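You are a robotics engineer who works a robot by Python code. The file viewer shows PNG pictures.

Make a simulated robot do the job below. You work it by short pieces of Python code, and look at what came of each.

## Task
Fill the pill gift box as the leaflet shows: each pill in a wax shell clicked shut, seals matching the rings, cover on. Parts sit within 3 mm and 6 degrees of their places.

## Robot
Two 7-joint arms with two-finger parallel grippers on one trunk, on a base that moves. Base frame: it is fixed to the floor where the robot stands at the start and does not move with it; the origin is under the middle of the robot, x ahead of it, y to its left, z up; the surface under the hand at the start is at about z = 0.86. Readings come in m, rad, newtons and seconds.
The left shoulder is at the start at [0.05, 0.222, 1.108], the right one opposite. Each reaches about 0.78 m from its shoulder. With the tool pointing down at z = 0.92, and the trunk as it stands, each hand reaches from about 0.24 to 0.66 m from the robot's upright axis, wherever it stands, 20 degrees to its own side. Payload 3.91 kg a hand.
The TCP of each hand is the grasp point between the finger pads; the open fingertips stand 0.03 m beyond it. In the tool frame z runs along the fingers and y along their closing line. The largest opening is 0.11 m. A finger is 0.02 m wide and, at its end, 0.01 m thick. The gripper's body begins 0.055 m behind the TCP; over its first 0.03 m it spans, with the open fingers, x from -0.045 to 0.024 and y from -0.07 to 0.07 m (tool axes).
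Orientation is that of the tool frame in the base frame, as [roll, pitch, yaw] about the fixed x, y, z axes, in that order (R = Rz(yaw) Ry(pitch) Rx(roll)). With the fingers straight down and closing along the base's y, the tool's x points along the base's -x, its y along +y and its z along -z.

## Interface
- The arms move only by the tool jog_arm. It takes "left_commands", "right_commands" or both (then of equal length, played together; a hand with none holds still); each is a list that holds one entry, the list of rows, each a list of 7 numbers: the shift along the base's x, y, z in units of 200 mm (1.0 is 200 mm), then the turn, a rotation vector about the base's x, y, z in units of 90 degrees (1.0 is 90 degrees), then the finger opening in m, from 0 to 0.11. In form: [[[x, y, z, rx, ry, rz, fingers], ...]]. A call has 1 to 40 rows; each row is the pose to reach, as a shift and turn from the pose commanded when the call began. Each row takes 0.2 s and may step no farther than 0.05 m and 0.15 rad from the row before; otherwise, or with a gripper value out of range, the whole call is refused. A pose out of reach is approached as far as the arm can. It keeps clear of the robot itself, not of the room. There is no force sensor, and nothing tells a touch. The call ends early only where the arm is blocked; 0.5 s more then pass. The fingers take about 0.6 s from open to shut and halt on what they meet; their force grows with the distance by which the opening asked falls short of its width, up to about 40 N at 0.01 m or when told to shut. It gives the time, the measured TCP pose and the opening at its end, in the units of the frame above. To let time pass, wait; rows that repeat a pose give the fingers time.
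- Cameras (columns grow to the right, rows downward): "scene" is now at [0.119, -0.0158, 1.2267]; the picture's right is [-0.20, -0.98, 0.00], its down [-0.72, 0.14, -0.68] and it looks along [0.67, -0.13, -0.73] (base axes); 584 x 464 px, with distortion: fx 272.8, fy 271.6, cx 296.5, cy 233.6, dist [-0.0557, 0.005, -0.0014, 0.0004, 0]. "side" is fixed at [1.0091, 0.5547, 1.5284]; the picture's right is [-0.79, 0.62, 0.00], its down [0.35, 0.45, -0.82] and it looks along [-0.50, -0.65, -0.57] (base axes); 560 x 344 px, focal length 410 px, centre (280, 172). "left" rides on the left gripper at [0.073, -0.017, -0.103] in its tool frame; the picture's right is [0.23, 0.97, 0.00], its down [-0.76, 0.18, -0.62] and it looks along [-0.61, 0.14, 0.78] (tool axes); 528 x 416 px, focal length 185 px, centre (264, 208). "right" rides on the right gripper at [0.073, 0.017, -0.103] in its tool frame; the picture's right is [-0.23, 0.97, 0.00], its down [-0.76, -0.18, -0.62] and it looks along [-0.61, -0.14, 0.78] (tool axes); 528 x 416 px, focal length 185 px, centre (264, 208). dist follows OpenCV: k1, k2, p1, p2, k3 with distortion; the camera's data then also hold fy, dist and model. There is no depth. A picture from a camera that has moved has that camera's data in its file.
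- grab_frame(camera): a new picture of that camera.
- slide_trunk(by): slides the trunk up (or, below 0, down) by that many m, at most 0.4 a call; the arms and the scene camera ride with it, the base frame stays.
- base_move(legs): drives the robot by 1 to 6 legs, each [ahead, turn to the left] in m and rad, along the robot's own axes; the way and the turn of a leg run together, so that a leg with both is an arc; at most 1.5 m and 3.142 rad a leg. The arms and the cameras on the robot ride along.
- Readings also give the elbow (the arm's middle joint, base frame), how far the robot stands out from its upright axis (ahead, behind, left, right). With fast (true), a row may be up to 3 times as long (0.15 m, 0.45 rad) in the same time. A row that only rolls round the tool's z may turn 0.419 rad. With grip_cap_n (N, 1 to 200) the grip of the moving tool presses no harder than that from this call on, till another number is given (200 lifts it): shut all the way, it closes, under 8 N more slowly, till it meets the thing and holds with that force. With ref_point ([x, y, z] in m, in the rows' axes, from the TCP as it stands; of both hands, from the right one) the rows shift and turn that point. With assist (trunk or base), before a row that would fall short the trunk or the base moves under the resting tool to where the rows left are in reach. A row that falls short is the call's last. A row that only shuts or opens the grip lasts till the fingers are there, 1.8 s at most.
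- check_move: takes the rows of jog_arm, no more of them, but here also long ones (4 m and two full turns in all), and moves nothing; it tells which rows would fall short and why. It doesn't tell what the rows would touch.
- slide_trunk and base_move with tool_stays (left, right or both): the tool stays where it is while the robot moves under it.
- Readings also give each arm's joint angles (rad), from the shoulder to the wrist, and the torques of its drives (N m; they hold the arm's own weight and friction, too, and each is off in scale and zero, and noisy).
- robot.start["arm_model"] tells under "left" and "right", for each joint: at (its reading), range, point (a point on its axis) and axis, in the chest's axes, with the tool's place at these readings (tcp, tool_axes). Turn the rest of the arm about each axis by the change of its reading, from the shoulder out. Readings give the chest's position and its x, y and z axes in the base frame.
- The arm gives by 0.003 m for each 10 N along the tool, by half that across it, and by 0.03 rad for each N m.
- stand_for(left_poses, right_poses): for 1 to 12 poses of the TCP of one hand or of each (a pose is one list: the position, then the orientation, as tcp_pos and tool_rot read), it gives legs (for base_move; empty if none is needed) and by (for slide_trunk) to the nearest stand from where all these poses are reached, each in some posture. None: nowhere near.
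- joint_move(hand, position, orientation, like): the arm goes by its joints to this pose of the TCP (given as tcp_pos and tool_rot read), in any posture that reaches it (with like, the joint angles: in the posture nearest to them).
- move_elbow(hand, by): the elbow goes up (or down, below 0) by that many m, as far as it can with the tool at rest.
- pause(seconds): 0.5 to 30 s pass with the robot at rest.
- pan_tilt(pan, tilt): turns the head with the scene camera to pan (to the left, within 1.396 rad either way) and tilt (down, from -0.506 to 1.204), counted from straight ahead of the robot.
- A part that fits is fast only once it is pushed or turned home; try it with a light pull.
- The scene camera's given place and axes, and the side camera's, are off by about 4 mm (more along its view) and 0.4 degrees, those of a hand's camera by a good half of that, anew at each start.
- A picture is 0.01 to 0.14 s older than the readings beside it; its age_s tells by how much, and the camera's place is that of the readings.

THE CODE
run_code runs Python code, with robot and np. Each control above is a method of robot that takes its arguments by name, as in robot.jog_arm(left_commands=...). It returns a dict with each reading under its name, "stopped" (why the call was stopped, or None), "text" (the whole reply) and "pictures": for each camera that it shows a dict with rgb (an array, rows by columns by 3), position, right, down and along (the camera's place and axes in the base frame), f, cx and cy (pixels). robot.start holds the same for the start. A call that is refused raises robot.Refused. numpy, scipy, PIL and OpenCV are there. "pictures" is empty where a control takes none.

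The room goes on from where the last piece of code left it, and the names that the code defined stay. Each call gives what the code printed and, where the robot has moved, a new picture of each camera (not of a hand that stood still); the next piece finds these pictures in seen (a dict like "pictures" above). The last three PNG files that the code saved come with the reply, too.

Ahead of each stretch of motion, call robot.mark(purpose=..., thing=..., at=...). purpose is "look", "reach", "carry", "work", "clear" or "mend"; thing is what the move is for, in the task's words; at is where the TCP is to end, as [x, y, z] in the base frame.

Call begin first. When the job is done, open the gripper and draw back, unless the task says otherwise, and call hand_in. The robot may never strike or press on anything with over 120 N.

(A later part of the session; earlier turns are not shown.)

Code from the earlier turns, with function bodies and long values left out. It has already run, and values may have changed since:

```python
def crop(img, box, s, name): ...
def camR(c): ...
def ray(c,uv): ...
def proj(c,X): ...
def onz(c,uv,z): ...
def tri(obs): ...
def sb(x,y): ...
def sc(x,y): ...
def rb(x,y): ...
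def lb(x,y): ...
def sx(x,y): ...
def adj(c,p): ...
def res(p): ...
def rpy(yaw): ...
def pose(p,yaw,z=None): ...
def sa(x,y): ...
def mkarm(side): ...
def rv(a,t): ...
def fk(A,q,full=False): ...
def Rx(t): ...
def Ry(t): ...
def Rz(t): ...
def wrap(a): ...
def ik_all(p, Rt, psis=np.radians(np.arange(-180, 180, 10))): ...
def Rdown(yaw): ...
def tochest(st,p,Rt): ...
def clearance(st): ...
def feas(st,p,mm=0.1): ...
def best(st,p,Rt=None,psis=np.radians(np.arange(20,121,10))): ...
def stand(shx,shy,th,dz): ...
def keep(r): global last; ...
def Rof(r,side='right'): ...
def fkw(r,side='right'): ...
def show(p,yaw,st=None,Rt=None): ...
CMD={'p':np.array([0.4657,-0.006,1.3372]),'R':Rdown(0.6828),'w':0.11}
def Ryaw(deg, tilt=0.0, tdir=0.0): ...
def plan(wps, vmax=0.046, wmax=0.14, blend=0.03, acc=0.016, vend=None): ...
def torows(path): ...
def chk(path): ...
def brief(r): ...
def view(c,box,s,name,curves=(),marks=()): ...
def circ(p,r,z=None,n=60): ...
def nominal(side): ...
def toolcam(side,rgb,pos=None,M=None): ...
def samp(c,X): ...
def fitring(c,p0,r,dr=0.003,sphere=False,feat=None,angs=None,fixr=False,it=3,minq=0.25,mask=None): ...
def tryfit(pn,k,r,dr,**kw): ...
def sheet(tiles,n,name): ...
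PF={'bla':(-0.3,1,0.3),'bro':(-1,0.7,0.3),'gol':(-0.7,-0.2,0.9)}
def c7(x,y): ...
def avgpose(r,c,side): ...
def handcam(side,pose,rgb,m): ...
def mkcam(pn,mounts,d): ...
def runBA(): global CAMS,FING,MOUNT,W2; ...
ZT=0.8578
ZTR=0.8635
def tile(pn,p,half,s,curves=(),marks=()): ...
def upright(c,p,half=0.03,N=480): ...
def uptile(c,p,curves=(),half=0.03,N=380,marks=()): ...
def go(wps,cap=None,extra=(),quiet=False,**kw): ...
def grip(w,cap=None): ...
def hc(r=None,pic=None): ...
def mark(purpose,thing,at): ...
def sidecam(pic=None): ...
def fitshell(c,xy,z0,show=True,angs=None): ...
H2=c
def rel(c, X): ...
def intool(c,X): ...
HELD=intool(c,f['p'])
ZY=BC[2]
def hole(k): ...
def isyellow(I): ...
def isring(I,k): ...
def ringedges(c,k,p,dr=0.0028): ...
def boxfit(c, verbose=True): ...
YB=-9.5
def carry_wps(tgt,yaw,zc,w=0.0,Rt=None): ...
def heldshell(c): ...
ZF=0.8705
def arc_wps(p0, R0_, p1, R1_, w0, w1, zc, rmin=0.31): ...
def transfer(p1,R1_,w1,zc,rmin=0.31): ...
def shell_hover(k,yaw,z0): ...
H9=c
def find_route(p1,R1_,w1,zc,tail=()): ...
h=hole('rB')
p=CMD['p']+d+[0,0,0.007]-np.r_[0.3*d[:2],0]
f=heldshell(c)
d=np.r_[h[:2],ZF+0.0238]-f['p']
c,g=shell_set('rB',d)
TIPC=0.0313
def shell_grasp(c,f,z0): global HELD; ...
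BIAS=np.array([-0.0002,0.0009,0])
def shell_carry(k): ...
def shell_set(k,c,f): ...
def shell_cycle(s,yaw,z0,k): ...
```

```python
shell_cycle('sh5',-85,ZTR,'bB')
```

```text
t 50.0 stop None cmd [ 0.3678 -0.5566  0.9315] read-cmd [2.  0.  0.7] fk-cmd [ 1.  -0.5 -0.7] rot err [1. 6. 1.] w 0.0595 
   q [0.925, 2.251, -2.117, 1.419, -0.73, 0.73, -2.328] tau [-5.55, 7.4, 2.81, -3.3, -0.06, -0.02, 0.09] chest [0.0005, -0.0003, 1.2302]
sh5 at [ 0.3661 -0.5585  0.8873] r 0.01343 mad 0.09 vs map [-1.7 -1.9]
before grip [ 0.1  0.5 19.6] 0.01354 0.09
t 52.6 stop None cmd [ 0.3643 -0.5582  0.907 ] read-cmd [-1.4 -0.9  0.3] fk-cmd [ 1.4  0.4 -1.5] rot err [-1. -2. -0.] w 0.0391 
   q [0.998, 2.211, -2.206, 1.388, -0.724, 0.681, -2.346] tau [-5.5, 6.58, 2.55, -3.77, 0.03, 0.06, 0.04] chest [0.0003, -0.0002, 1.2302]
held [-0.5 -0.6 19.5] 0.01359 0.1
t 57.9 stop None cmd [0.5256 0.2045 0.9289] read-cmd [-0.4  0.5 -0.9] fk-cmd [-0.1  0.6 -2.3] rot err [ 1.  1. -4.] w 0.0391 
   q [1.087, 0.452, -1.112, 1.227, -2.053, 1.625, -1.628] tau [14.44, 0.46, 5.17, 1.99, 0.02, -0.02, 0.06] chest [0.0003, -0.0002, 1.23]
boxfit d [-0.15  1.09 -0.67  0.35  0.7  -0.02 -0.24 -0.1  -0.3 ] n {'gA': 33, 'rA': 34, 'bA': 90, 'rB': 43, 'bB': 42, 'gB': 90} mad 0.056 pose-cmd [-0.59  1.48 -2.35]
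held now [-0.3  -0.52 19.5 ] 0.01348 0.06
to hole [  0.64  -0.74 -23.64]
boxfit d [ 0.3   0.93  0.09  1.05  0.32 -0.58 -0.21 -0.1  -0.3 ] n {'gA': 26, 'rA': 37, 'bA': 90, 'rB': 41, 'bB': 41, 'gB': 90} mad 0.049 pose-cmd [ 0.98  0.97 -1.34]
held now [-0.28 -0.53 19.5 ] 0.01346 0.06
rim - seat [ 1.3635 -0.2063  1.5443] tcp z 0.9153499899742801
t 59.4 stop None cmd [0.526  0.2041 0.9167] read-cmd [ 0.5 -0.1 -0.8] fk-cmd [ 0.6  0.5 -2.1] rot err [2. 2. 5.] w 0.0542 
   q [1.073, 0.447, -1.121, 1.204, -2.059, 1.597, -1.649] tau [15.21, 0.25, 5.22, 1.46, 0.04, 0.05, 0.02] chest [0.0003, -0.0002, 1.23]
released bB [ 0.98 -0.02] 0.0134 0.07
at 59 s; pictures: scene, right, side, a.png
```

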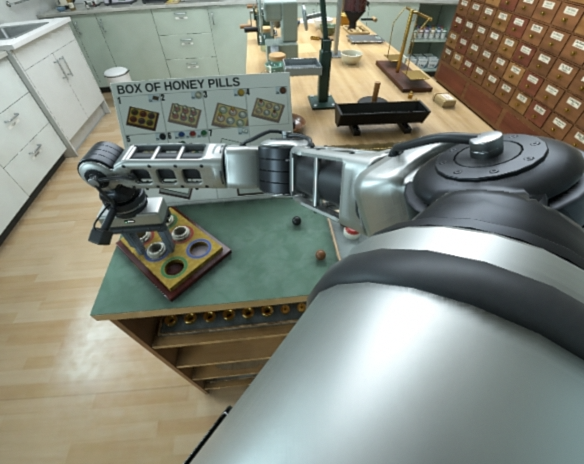

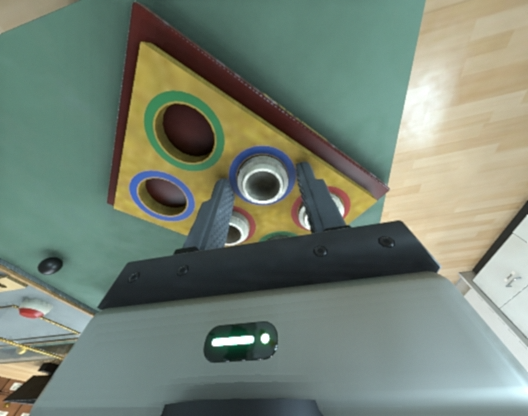

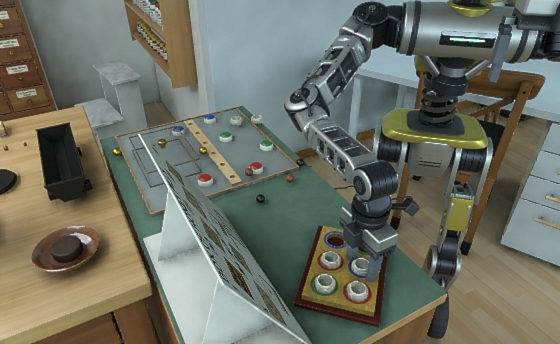

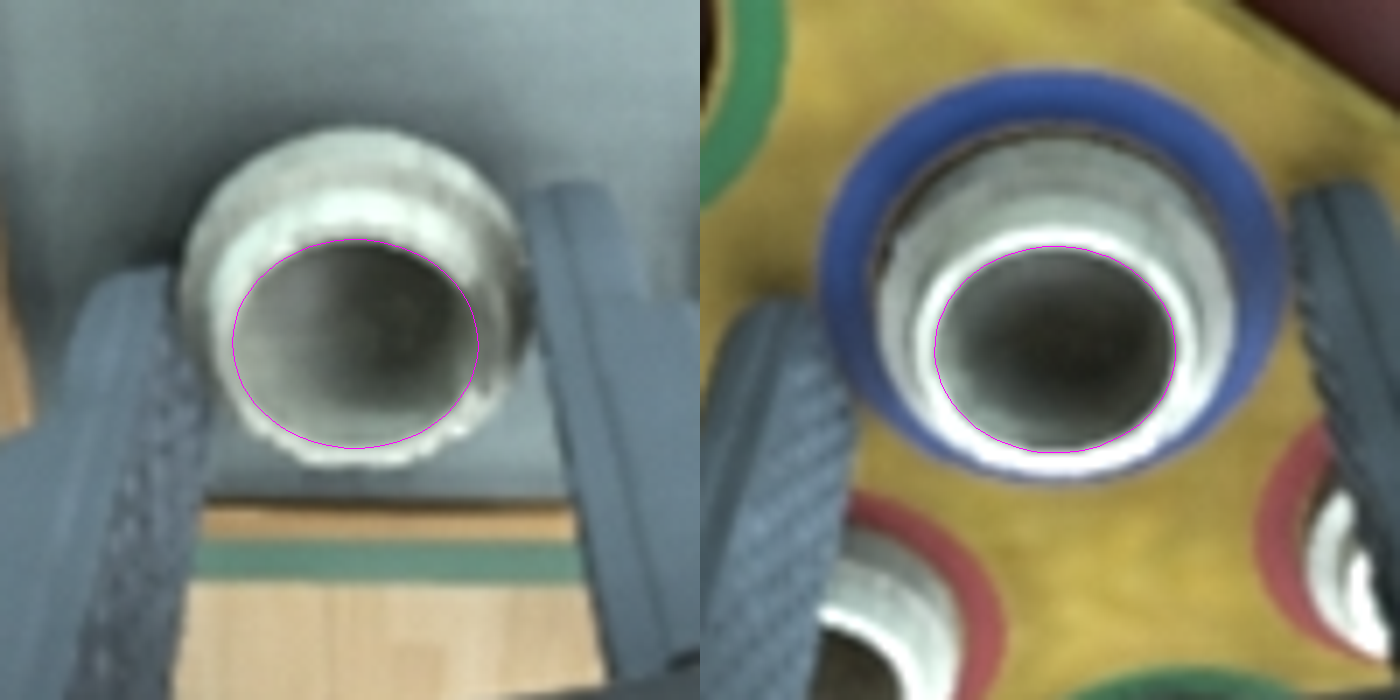

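```python
shell_cycle('sh6',-85,ZT,'bA')
```

```text
t 63.8 stop None cmd [ 0.3129 -0.4672  0.9258] read-cmd [-0.2 -1.2 -1.9] fk-cmd [ 0.   0.1 -2.7] rot err [-1. -1.  2.] w 0.0588 
   q [0.829, 2.417, -2.121, 1.908, -1.051, 0.469, -1.988] tau [-5.82, 6.2, 2.66, -2.27, -0.09, -0.05, 0.07] chest [0.0003, -0.0002, 1.2303]
sh6 at [ 0.3097 -0.4683  0.8816] r 0.01345 mad 0.08 vs map [-3.1 -1.1]
before grip [ 0.2 -0.9 19. ] 0.01356 0.09
t 66.8 stop None cmd [ 0.3098 -0.4674  0.9013] read-cmd [-0.6  0.4  0.3] fk-cmd [ 0.5 -0.2 -1.4] rot err [2. 2. 6.] w 0.0391 
   q [0.866, 2.353, -2.192, 1.873, -1.065, 0.414, -1.974] tau [-5.42, 6.69, 2.39, -1.98, 0.04, 0.02, 0.05] chest [0.0003, -0.0002, 1.2304]
held [ 0.1 -0.6 19.3] 0.01357 0.15
t 71.1 stop None cmd [0.5111 0.1151 0.9289] read-cmd [-1.5 -1.1 -0. ] fk-cmd [-1.5 -0.2  1.6] rot err [2. 3. 6.] w 0.0389 
   q [0.845, 0.702, -0.902, 1.618, -2.1, 1.721, -1.607] tau [12.61, 2.44, 5.28, 2.22, 0.11, 0.08, 0.0] chest [-0.0002, -0.0, 1.2353]
boxfit d [-0.01  1.53 -2.43  0.27 -0.02 -8.67 -0.18 -0.12 -0.28] n {'gA': 42, 'rA': 37, 'bA': 42, 'rB': 64, 'bB': 72, 'gB': 90} mad 0.059 pose-cmd [-1.14  0.77 -2.3 ]
held now [ 0.31 -0.48 19.25] 0.01345 0.05
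to hole [  1.17  -0.02 -23.95]
boxfit d [ 0.03  0.35 -1.51  0.91  0.37 -0.29 -0.19 -0.07 -0.26] n {'gA': 28, 'rA': 40, 'bA': 43, 'rB': 62, 'bB': 70, 'gB': 90} mad 0.064 pose-cmd [ 0.37  1.5  -1.36]
held now [ 0.33 -0.47 19.25] 0.01344 0.06
rim - seat [1.0288 0.6826 1.7484] tcp z 0.9153003696283714
t 72.6 stop None cmd [0.5118 0.115  0.9167] read-cmd [ 0.5  0.6 -0.2] fk-cmd [0.4 0.2 1.3] rot err [ 2. -0.  2.] w 0.0543 
   q [0.834, 0.695, -0.915, 1.588, -2.114, 1.691, -1.621] tau [12.11, 1.79, 5.18, 1.99, 0.04, 0.06, 0.03] chest [-0.0002, -0.0, 1.2353]
released bA [0.94 0.15] 0.01341 0.07
at 73 s; pictures: scene, right, side, a.png
```

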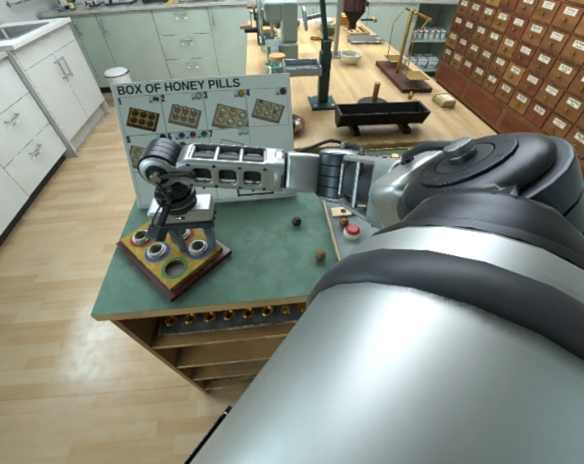

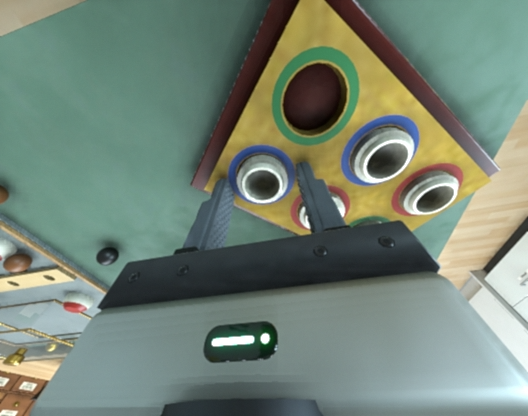

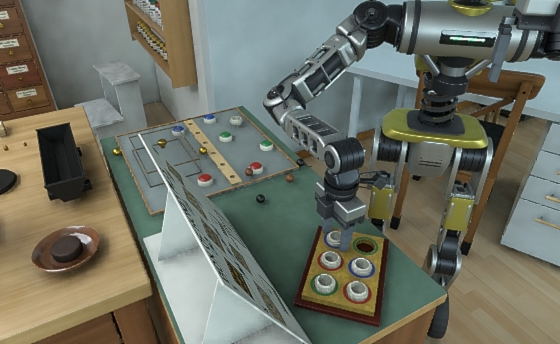

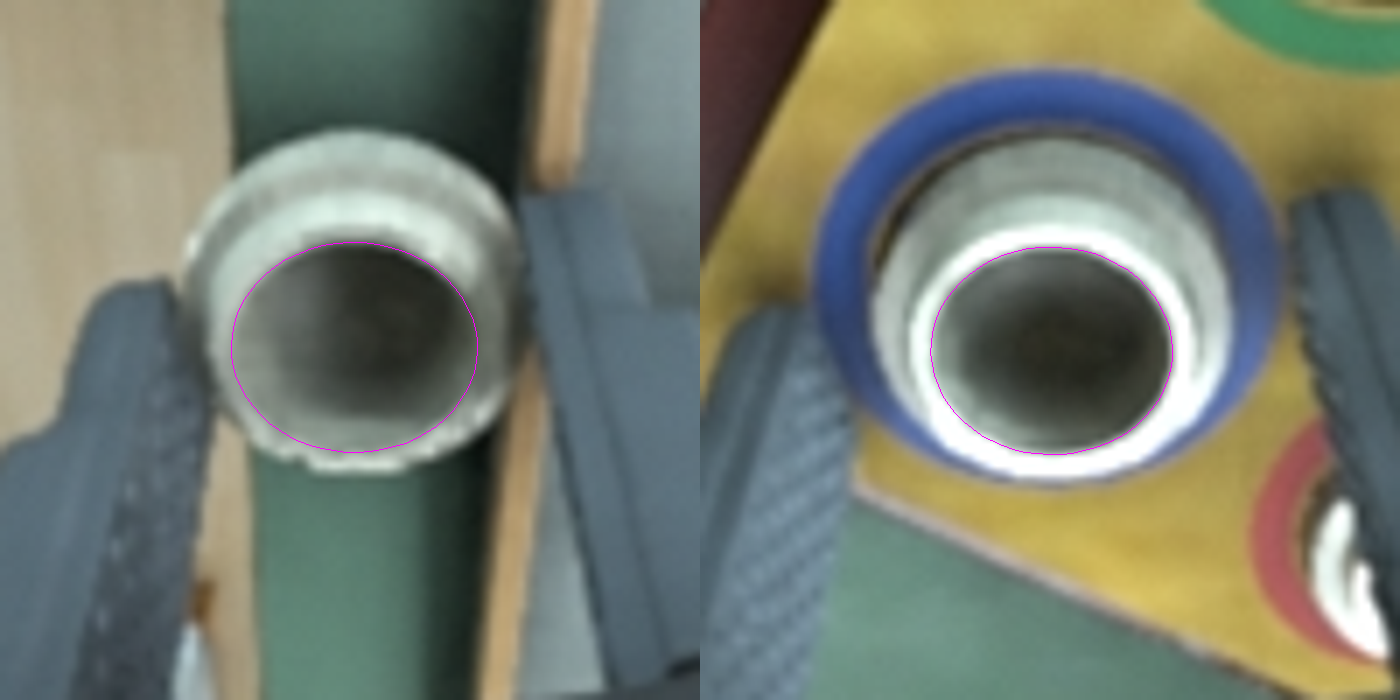

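```python
BIAS=np.array([0.0003,0.0012,-0.0011])
def shell_set(k,c,f):
    h=hole(k); d=h-f['p']; dz=max(ZF+0.0238-f['p'][2],ZY+TIPC+0.0008-c['pose'][0][2])
    p=CMD['p']+np.r_[d[:2],dz]+0.85*(c['pose'][0]-CMD['p']-BIAS)
    go([(p,CMD['R'],0)],acc=0.008,vend=0.003,quiet=True)
    c=boxfit(hc()); f=heldshell(c); e=(f['p']-np.r_[h[:2],ZF+0.0238])*1000; print('rim - seat',e,'tcp z',c['pose'][0][2])
    assert np.abs(e[:2]).max()<2.2 and e[2]<3.2
    mark('clear','wax shell (lower half)',CMD['p'])
    grip(0.054)
    c=boxfit(hc(),False); g=fitring(c,np.r_[h[:2],ZF+0.0238],0.0135,feat=(1,1,1)); print('released',k,np.round((g['p']-h)[:2]*1000,2),round(g['r'],5),round(g['mad'],2))
    return c,g
shell_cycle('sh4',-80,ZTR,'gB')
```

```text
t 76.6 stop None cmd [ 0.3789 -0.4901  0.9315] read-cmd [-0.3  1.1 -2.2] fk-cmd [-0.6  1.3  0.5] rot err [ 0. -1.  2.] w 0.0598 
   q [0.799, 2.276, -1.995, 1.698, -0.892, 0.592, -2.135] tau [-4.49, 8.02, 2.9, -2.72, -0.05, 0.01, 0.08] chest [-0.0002, -0.0, 1.2353]
sh4 at [ 0.3762 -0.4915  0.8873] r 0.01355 mad 0.06 vs map [-2.8 -1.3]
before grip [-0.  -0.6 19.8] 0.01362 0.08
t 79.3 stop None cmd [ 0.3764 -0.4925  0.907 ] read-cmd [ 0.1  0.9 -0.8] fk-cmd [0.5 2.1 1.7] rot err [2. 1. 4.] w 0.0393 
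   q [0.845, 2.22, -2.068, 1.66, -0.888, 0.548, -2.147] tau [-4.16, 8.03, 2.68, -2.66, 0.01, 0.03, 0.02] chest [-0.0002, -0.0, 1.2353]
held [ 0.  -0.6 19.8] 0.01356 0.1
t 83.8 stop None cmd [0.4734 0.167  0.9289] read-cmd [ 1.   0.2 -0.8] fk-cmd [-0.3  0.9  0.7] rot err [-2.  0. -2.] w 0.0393 
   q [0.937, 0.565, -1.03, 1.576, -2.1, 1.719, -1.466] tau [12.53, 1.08, 5.53, 2.14, 0.05, 0.01, 0.07] chest [0.0001, -0.0003, 1.2337]
boxfit d [-0.05  1.04 -1.32  0.2   0.58 -1.04 -0.15 -0.08 -0.16] n {'rA': 34, 'bA': 39, 'rB': 43, 'bB': 47, 'gB': 42} mad 0.075 pose-cmd [ 0.34  1.73 -1.64]
held now [ 0.2  -0.59 19.75] 0.0135 0.04
to hole [  0.16  -0.52 -24.11]
boxfit d [-0.2   0.47 -1.17  0.52  0.73 -0.59 -0.08 -0.13 -0.14] n {'rA': 26, 'bA': 38, 'rB': 28, 'bB': 44, 'gB': 41} mad 0.085 pose-cmd [ 0.22  1.5  -0.55]
held now [ 0.24 -0.57 19.75] 0.01347 0.05
rim - seat [-0.1058  0.2761  2.097 ] tcp z 0.9161482195032762
t 85.1 stop None cmd [0.4736 0.1669 0.9167] read-cmd [-0.8  1.8 -0.4] fk-cmd [-0.2  1.3  1.7] rot err [ 1. -0. -2.] w 0.0543 
   q [0.922, 0.562, -1.04, 1.56, -2.114, 1.691, -1.473] tau [13.15, 0.85, 5.52, 2.01, 0.06, 0.0, -0.01] chest [0.0001, -0.0003, 1.2337]
released gB [-0.46  0.32] 0.01341 0.06
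at 85 s; pictures: scene, right, side, a.png
```

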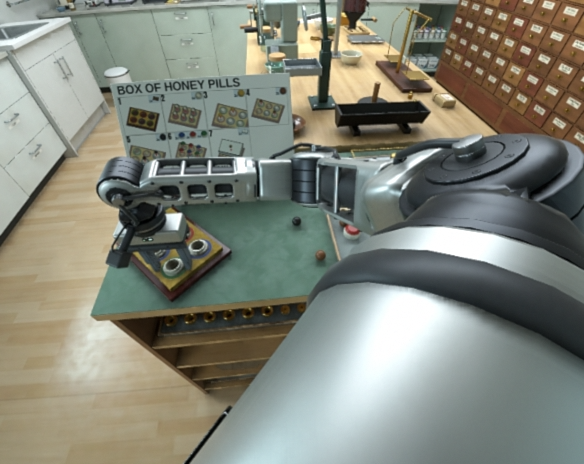

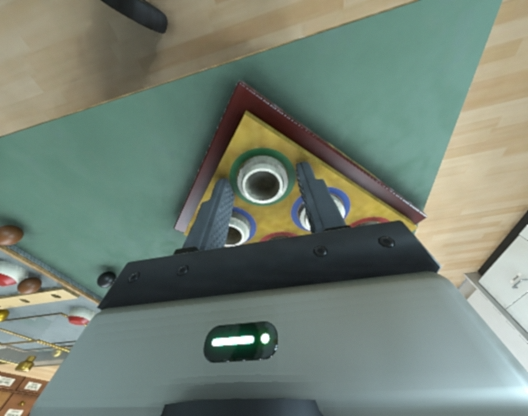

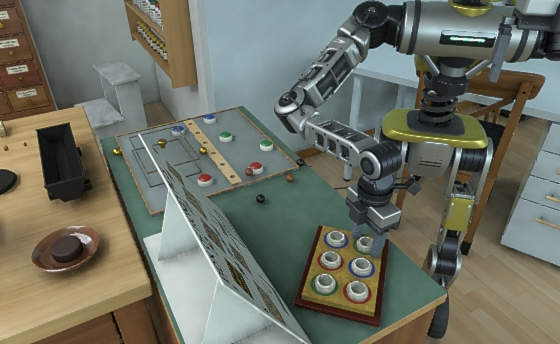

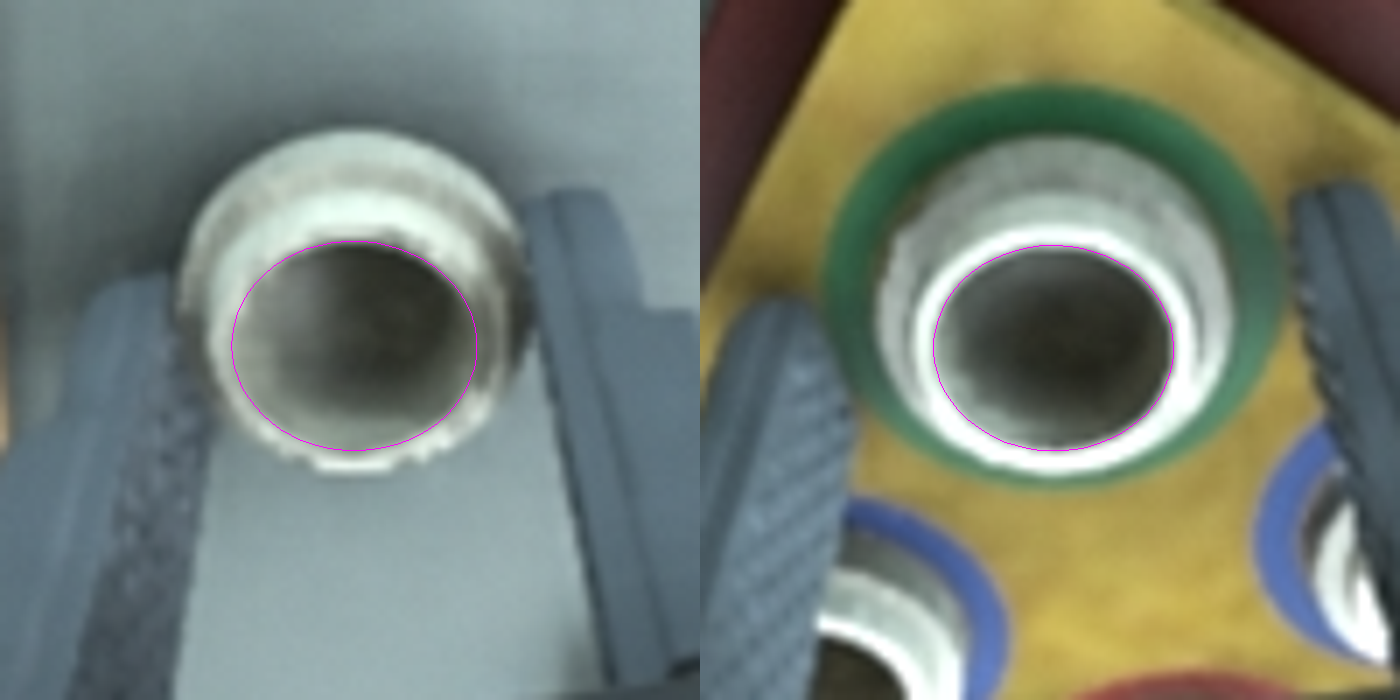

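```python
PR=0.0115
PF['gol']=(0,0,1)
def fitpill(c,k,X,dr=0.004,**kw):
    f=fitring(c,X,PR,dr=dr,sphere=True,it=4,feat=PF[k[:3]],fixr=True,**kw)
    f['X']=onz(c,f['uv'],X[2]); return f
tl=[]
Dn=sidecam()
for k,z in (('gold1',ZTR+PR),('gold2',ZT+PR)):
    ob=[]
    for nm,c in (('D',Dn),('H9',H9),('H2',H2),('R1',CAMS['R1']),('S0',CAMS['S0']),('L0',CAMS['L0'])):
        X=np.r_[W2[k][:2]+[0.003,-0.002],z]; uv=proj(c,X)[0]
        if not(5<uv[0]<523 and 5<uv[1]<411) or (k=='gold2' and nm in('H2',)): continue
        try: f=fitpill(c,k,X,dr=0.005)
        except Exception as e: continue
        print(k,nm,f['X'],round(f['mad'],2)); tl.append(uptile(c,f['p'],[f['E']],half=0.04,N=250)); ob.append((c,f['uv']))
    print(k,tri(ob))
sheet(tl,6,'a.png')
view(H9,(380,150,528,330),7,'b.png')
```

```text
gold1 D [ 0.5541 -0.3983  0.875 ] 0.45
gold1 H9 [ 0.5544 -0.3994  0.875 ] 0.32
gold1 H2 [ 0.5582 -0.4023  0.875 ] 0.42
gold1 R1 [ 0.554  -0.3982  0.875 ] 0.41
gold1 S0 [ 0.5544 -0.3982  0.875 ] 0.43
gold1 L0 [ 0.5544 -0.398   0.875 ] 0.39
gold1 (array([ 0.5546, -0.3982,  0.8754]), [array([-0.1, -0. ]), array([ 1.1, -0.6]), array([-0.7, -1.4]), array([-0.1,  0.3]), array([ 0. , -0.2]), array([-0.3,  0.1])])
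gold2 D [ 0.7562 -0.5585  0.8693] 0.62
gold2 H9 [ 0.7442 -0.5515  0.8693] 2.15
gold2 R1 [ 0.7585 -0.558   0.8693] 0.37
gold2 S0 [ 0.7443 -0.5476  0.8693] 1.11
gold2 L0 [ 0.7578 -0.5568  0.8693] 0.91
gold2 (array([ 0.7577, -0.5596,  0.8658]), [array([-0.4,  1.1]), array([1.5, 0.9]), array([ 0.5, -0.8]), array([ 0.7, -1.4]), array([ 0.2, -0.9])])
at 85 s; pictures: a.png, b.png
```

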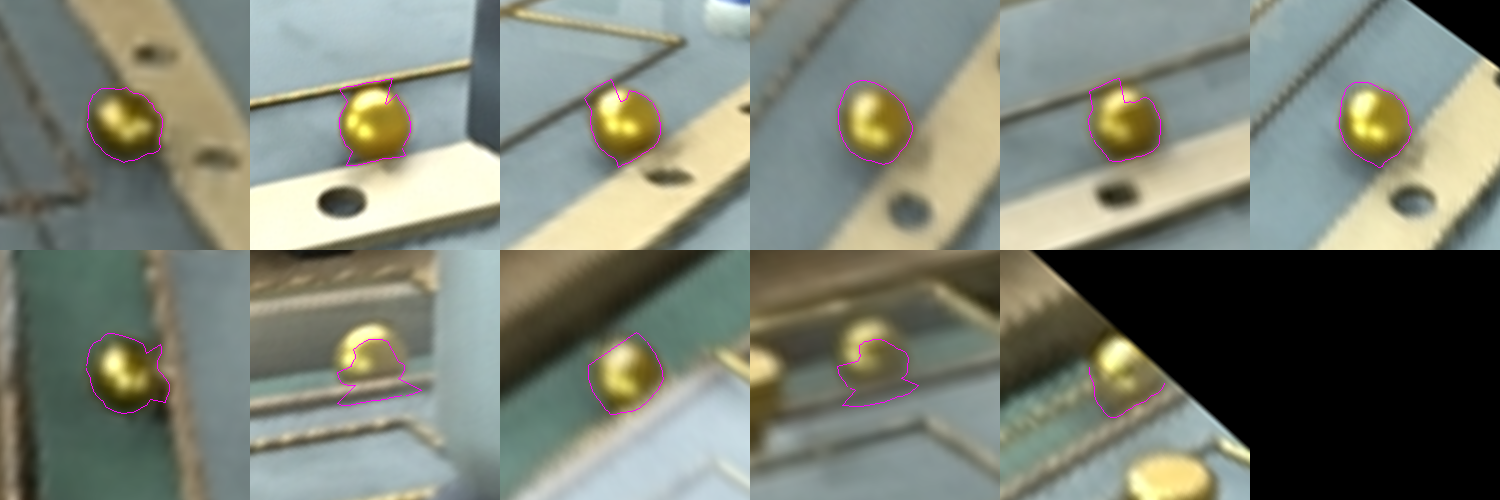

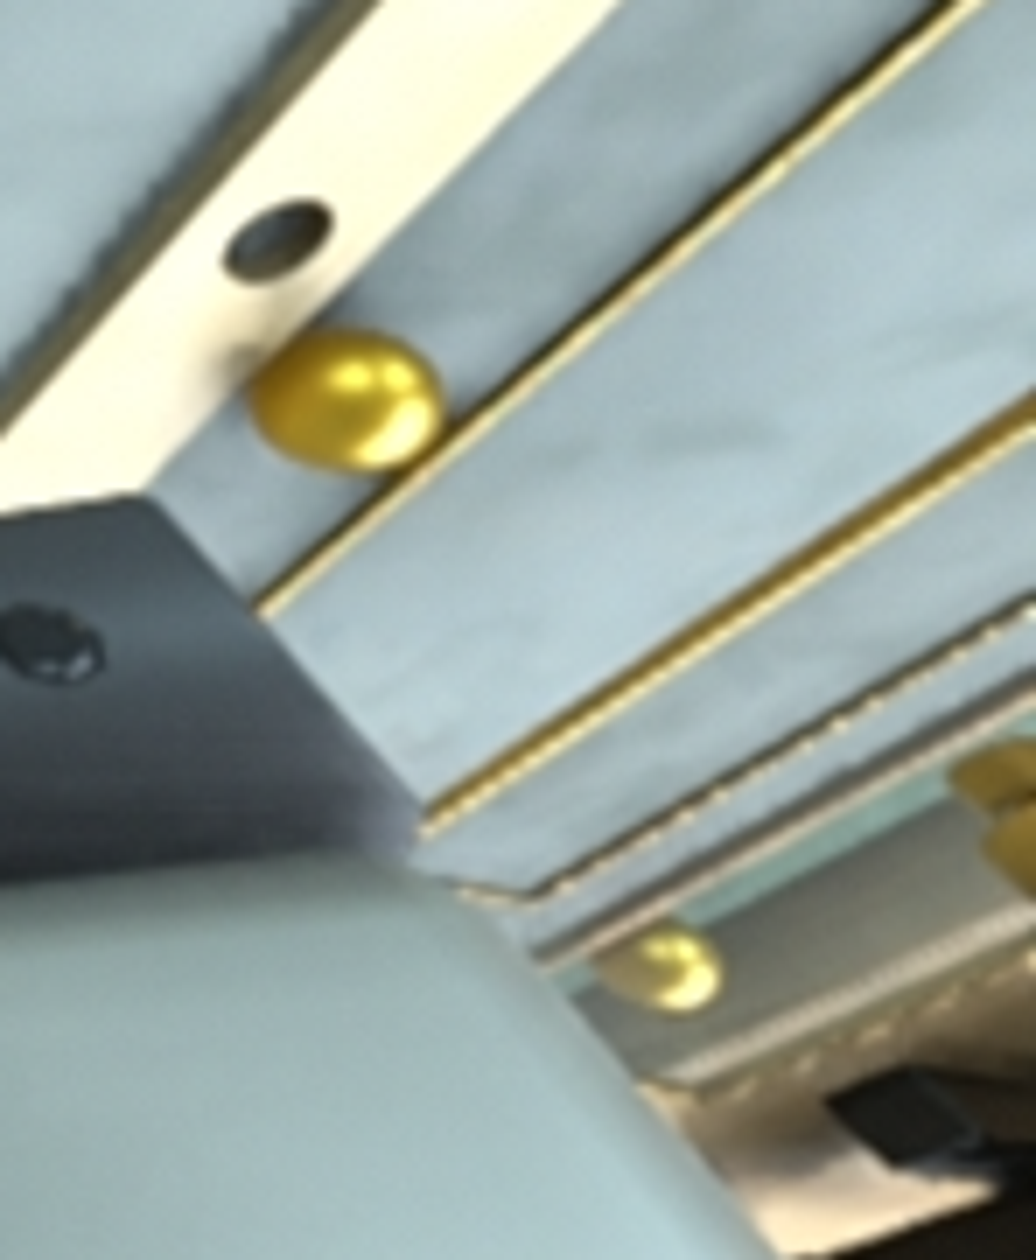

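```python
PILL={'gold1':np.array([0.5543,-0.3982,ZTR+PR]),'gold2':np.array([0.7575,-0.558,ZT+PR]),
      'brown1':np.r_[W2['brown1'][:2],ZT+PR],'brown2':np.r_[W2['brown2'][:2],ZTR+PR],'black1':np.r_[W2['black1'][:2],ZT+PR],'black2':np.r_[W2['black2'][:2],ZT+PR]}
PNAME={'gol':'gold pill','bro':'brown pill','bla':'black pill'}
PGZ=0.0272
def pill_hover(k,Rt,w=0.04,zc=0.95,up=0.026):
    X=PILL[k]; p=X-Rt[:,2]*PGZ
    wps=find_route(p+[0,0,up],Rt,w,zc,[(p,Rt,w)])
    mark('reach',PNAME[k[:3]],p)
    go(wps,vend=0.006); c=hc(); f=fitpill(c,k,X); print(k,'at',f['X'],'mad',round(f['mad'],2),'vs map',np.round((f['X']-X)[:2]*1000,1))
    return c,f
c,f=pill_hover('gold1',Ryaw(-45)); H12=c
sheet([tile(c,f['p'],50,7,curves=[f['E']],marks=[f['X']])],1,'a.png')
```

```text
t 88.9 stop None cmd [ 0.5543 -0.3982  0.9282] read-cmd [ 1.3  0.9 -0.4] fk-cmd [1.  0.9 1.2] rot err [ 0.  3. -1.] w 0.0406 
   q [0.531, 1.902, -1.391, 1.424, -1.035, 0.848, -2.327] tau [1.33, 11.6, 4.02, -3.09, 0.12, 0.12, 0.04] chest [0.0001, -0.0003, 1.2337]
gold1 at [ 0.5541 -0.3995  0.875 ] mad 0.29 vs map [-0.2 -1.3]
at 89 s; pictures: scene, right, side, a.png
```

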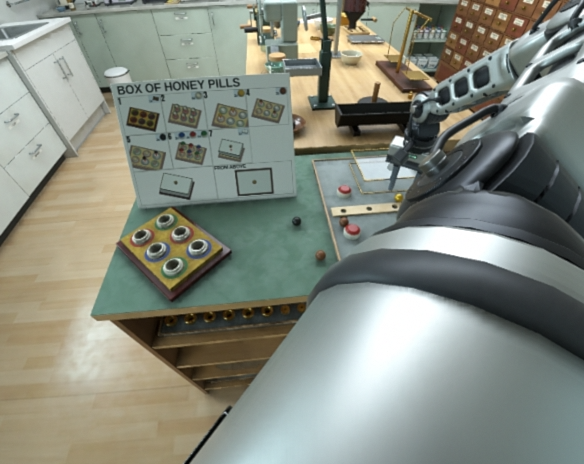

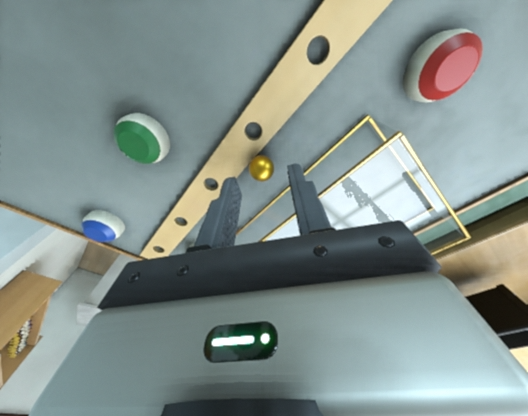

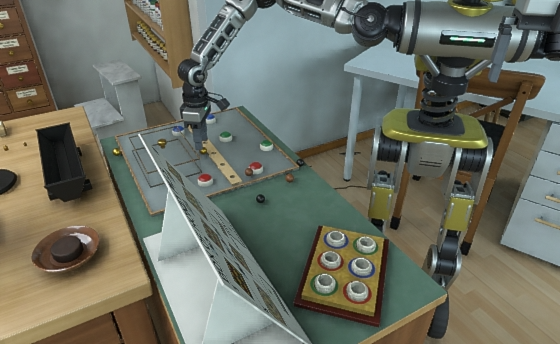

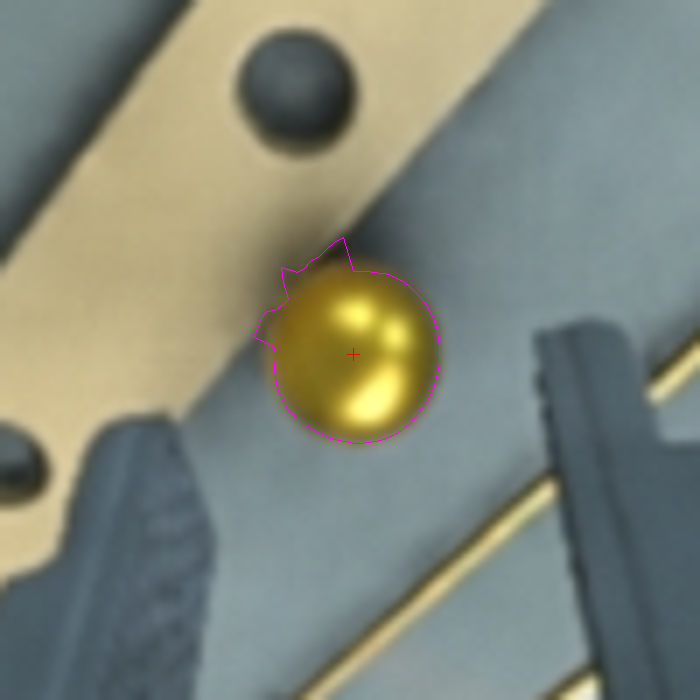

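```python
def pill_grasp(k,c,f,w=0.036,shift=(0,0,0),tol=0.004):
    global HELD
    Rt=CMD['R']; X=0.5*(f['X']+np.r_[rel(c,f['X'])[:2],f['X'][2]]); p=X-Rt[:,2]*PGZ+np.array(shift)
    go([(p,Rt,w)],acc=0.01,vend=0.004,quiet=True)
    c=hc(); f=fitpill(c,k,f['X']); t=intool(c,f['X']); print('before grip',np.round(t*1000,1),round(f['mad'],2),'z err',np.round((c['pose'][0]-CMD['p'])*1000,1))
    assert np.abs(t[:2]).max()<tol and f['mad']<0.6,'pill not centred'
    r=grip(0.0,cap=10); assert 0.019<r['right_width']<0.025
    c=hc(); f=fitpill(c,k,f['X']); HELD=intool(c,f['X']); print('held',np.round(HELD*1000,1),round(f['mad'],2))
    return c,f
SHELL={'gA':(-0.6,0.4),'rB':(-0.44,-0.84),'rA':(0.09,0.26),'bB':(0.98,0),'bA':(0.94,0.15),'gB':(-0.46,0.32)}
ZRIM=ZF+0.0238
def shellpos(k): return np.r_[hole(k)[:2]+np.array(SHELL[k])/1000,ZRIM]
def heldpill(c,k):
    X=c['pose'][0]+c['pose'][1]@HELD; f=fitpill(c,k,X,dr=0.003); print('held now',np.round(intool(c,f['X'])*1000,1),round(f['mad'],2)); return f
def pill_carry(k,hk,zc=0.955):
    s=shellpos(hk); Rt=Ryaw(YB); off=Rt@HELD
    tgt=np.r_[s[:2]-off[:2]-BIAS[:2],ZRIM+HELD[2]+PR+0.004]
    wps=find_route(tgt,Rt,0.0,zc,[(tgt-[0,0,0.01],Rt,0.0)])
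    mark('carry',PNAME[k[:3]],np.r_[tgt[:2],ZRIM+TIPC+0.0015])
    go(wps,vend=0.004); c=boxfit(hc()); f=heldpill(c,k); print('to shell',np.round((s-f['X'])*1000,2))
    return c,f
c,f=pill_grasp('gold1',c,f); t1=tile(c,f['p'],50,7,curves=[f['E']],marks=[f['X']])
c,f=pill_carry('gold1','rB'); H13=c
sheet([t1,tile(c,f['p'],50,7,curves=[f['E'],circ(shellpos('rB'),0.0135)],marks=[f['X']])],2,'a.png')
```

```text
before grip [-0.7  0.3 27.4] 0.2 z err [-0.1  0.8  0.2]
t 91.5 stop None cmd [ 0.5537 -0.3998  0.9022] read-cmd [-1.   1.2  0.3] fk-cmd [-0.2  1.4  0.8] rot err [-2. -1. -4.] w 0.0225 
   q [0.52, 1.847, -1.435, 1.391, -1.025, 0.787, -2.335] tau [1.76, 11.67, 3.93, -2.8, -0.03, 0.05, 0.05] chest [0.0001, -0.0003, 1.2337]
held [ 0.1 -0.4 27.5] 1.04
t 95.8 stop None cmd [0.5774 0.2402 0.9373] read-cmd [-1.5 -1.3 -0.8] fk-cmd [-0.4 -0.8  0.5] rot err [ 1.  3. -5.] w 0.0225 
   q [1.192, 0.239, -1.026, 0.745, -2.142, 1.58, -1.888] tau [16.39, 0.38, 3.54, 2.37, 0.05, 0.13, 0.08] chest [0.0002, -0.0003, 1.2341]
boxfit d [ 0.3   0.77 -2.4   0.51 -0.83  1.34 -0.21 -0.11 -0.3 ] n {'gA': 51, 'rA': 69, 'bA': 68, 'rB': 53, 'bB': 90, 'gB': 78} mad 0.059 pose-cmd [-0.4  -0.37 -2.77]
held now [ 0.9 -0.7 27.5] 0.86
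to shell [  1.56   1.69 -12.73]
at 96 s; pictures: scene, right, side, a.png
```

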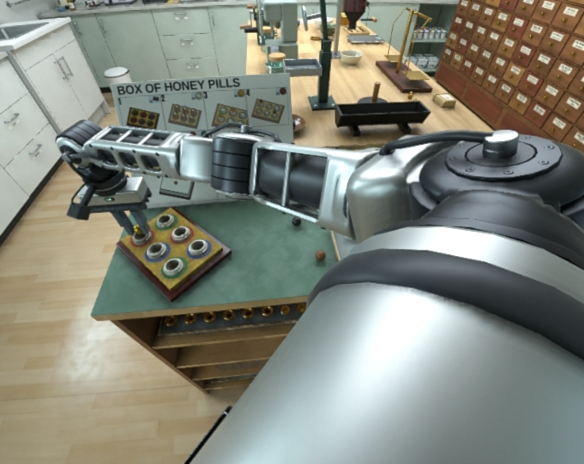

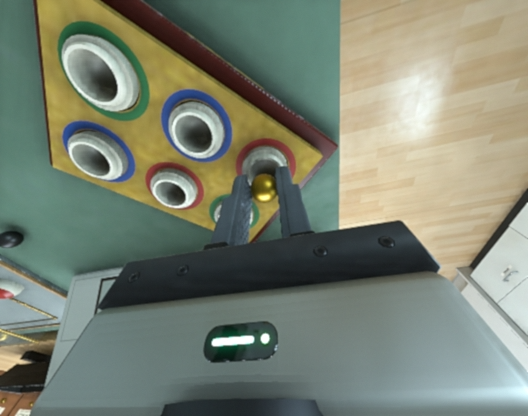

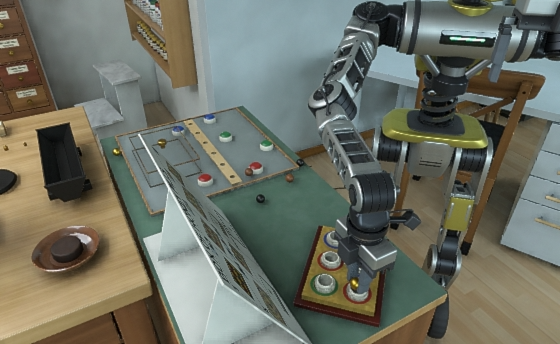

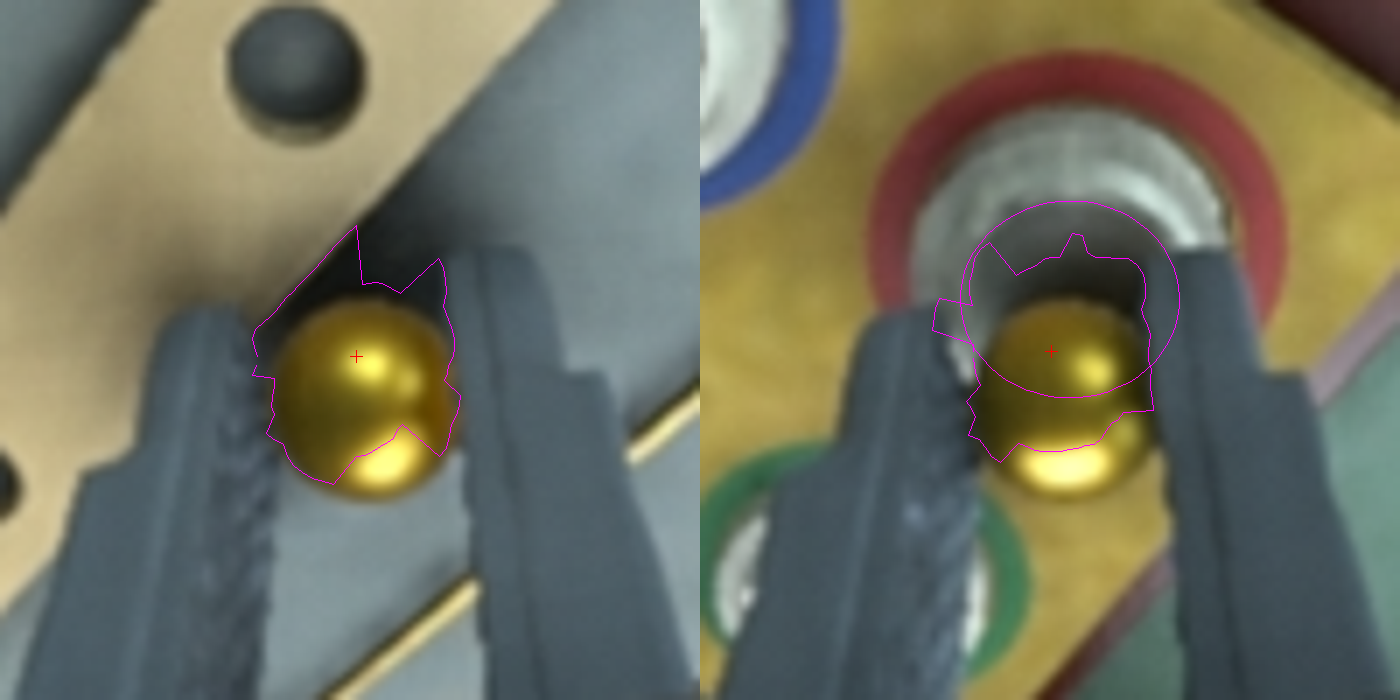

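```python
PF['gol']=(-0.9,-0.1,1.0)
c=H13; u,v=proj(c,f['p'])[0]; uv=(int(u)-50+366/7,int(v)-50+397/7)
X=onz(c,uv,f['X'][2]); print(intool(c,X)*1000)
f=fitpill(c,'gold1',X,dr=0.002); print(intool(c,f['X'])*1000,f['mad'])
g=fitring(c,f['p'],PR,dr=0.002,sphere=True,feat=PF['gol']); print(g['r'],g['mad'])
Dn=sidecam()
sheet([tile(c,f['p'],50,7,curves=[f['E'],circ(shellpos('rB'),0.0135)],marks=[f['X']]),uptile(Dn,f['X'],half=0.04,N=700,marks=[f['X']])],2,'a.png')
print('to shell',(shellpos('rB')-f['X'])*1000)
```

```text
[-5.4215 -0.5089 27.4718]
[-6.0367 -0.2512 27.4717] 0.5420993865818957
0.010790810143338297 0.35016348108688533
to shell [ -5.3811   2.3764 -12.7336]
at 96 s; pictures: a.png
```

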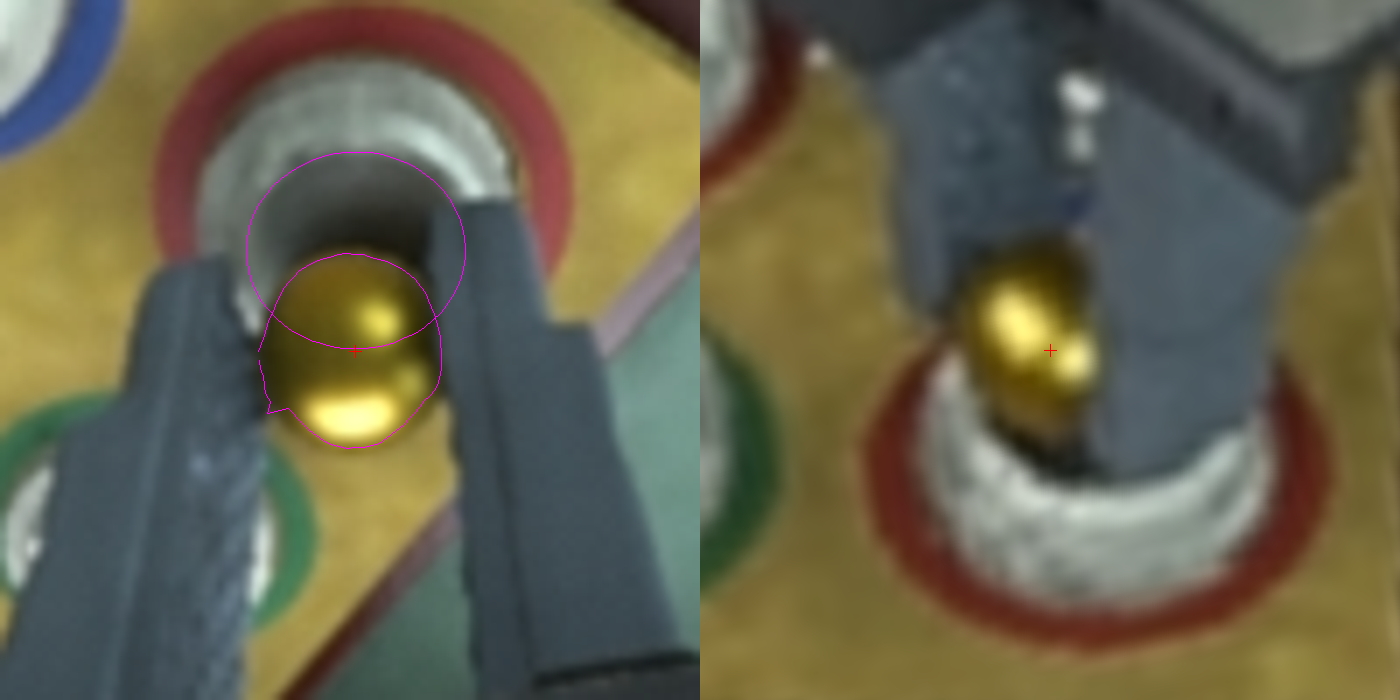

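```python
HELD=np.array([-0.0056,-0.0005,0.027])
def pill_set(k,hk,c,w=0.034):
    s=shellpos(hk); off=CMD['R']@HELD
    want=np.r_[s[:2]-off[:2],ZRIM+TIPC+0.0015]
    p=CMD['p']+(want-c['pose'][0])+0.85*(c['pose'][0]-CMD['p']-BIAS)
    d=p-CMD['p']; wps=[(p,CMD['R'],0)]
    if np.linalg.norm(d[:2])>0.003: wps=[(np.r_[p[:2],CMD['p'][2]+0.25*d[2]],CMD['R'],0)]+wps
    go(wps,acc=0.005,vend=0.003,quiet=True,blend=0.003)
    c=boxfit(hc()); e=(c['pose'][0]-want)*1000; print('err',np.round(e,1)); assert np.abs(e[:2]).max()<2.2
    mark('clear',PNAME[k[:3]],CMD['p'])
    grip(w)
    c=boxfit(hc(),False)
    sheet([tile(c,s,50,7,curves=[circ(s,0.0135)]),uptile(sidecam(),s,half=0.05,N=700)],2,'a.png')
    return c
c=pill_set('gold1','rB',H13); H14=c
```

```text
boxfit d [-0.09  1.08 -1.68  0.7  -0.98  0.98 -0.21 -0.07 -0.28] n {'gA': 45, 'rA': 67, 'bA': 67, 'rB': 50, 'bB': 90, 'gB': 76} mad 0.067 pose-cmd [-0.49  1.   -1.41]
err [-0.7  0.  -0.1]
t 97.3 stop None cmd [0.5719 0.2415 0.9284] read-cmd [-0.6 -0.2  0.6] fk-cmd [-0.3 -0.2  1.2] rot err [ 3.  3. -5.] w 0.0346 
   q [1.176, 0.236, -1.033, 0.756, -2.145, 1.567, -1.874] tau [16.64, -0.6, 3.52, 2.19, 0.02, 0.03, 0.02] chest [0.0001, -0.0003, 1.2341]
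at 97 s; pictures: scene, right, side, a.png
```

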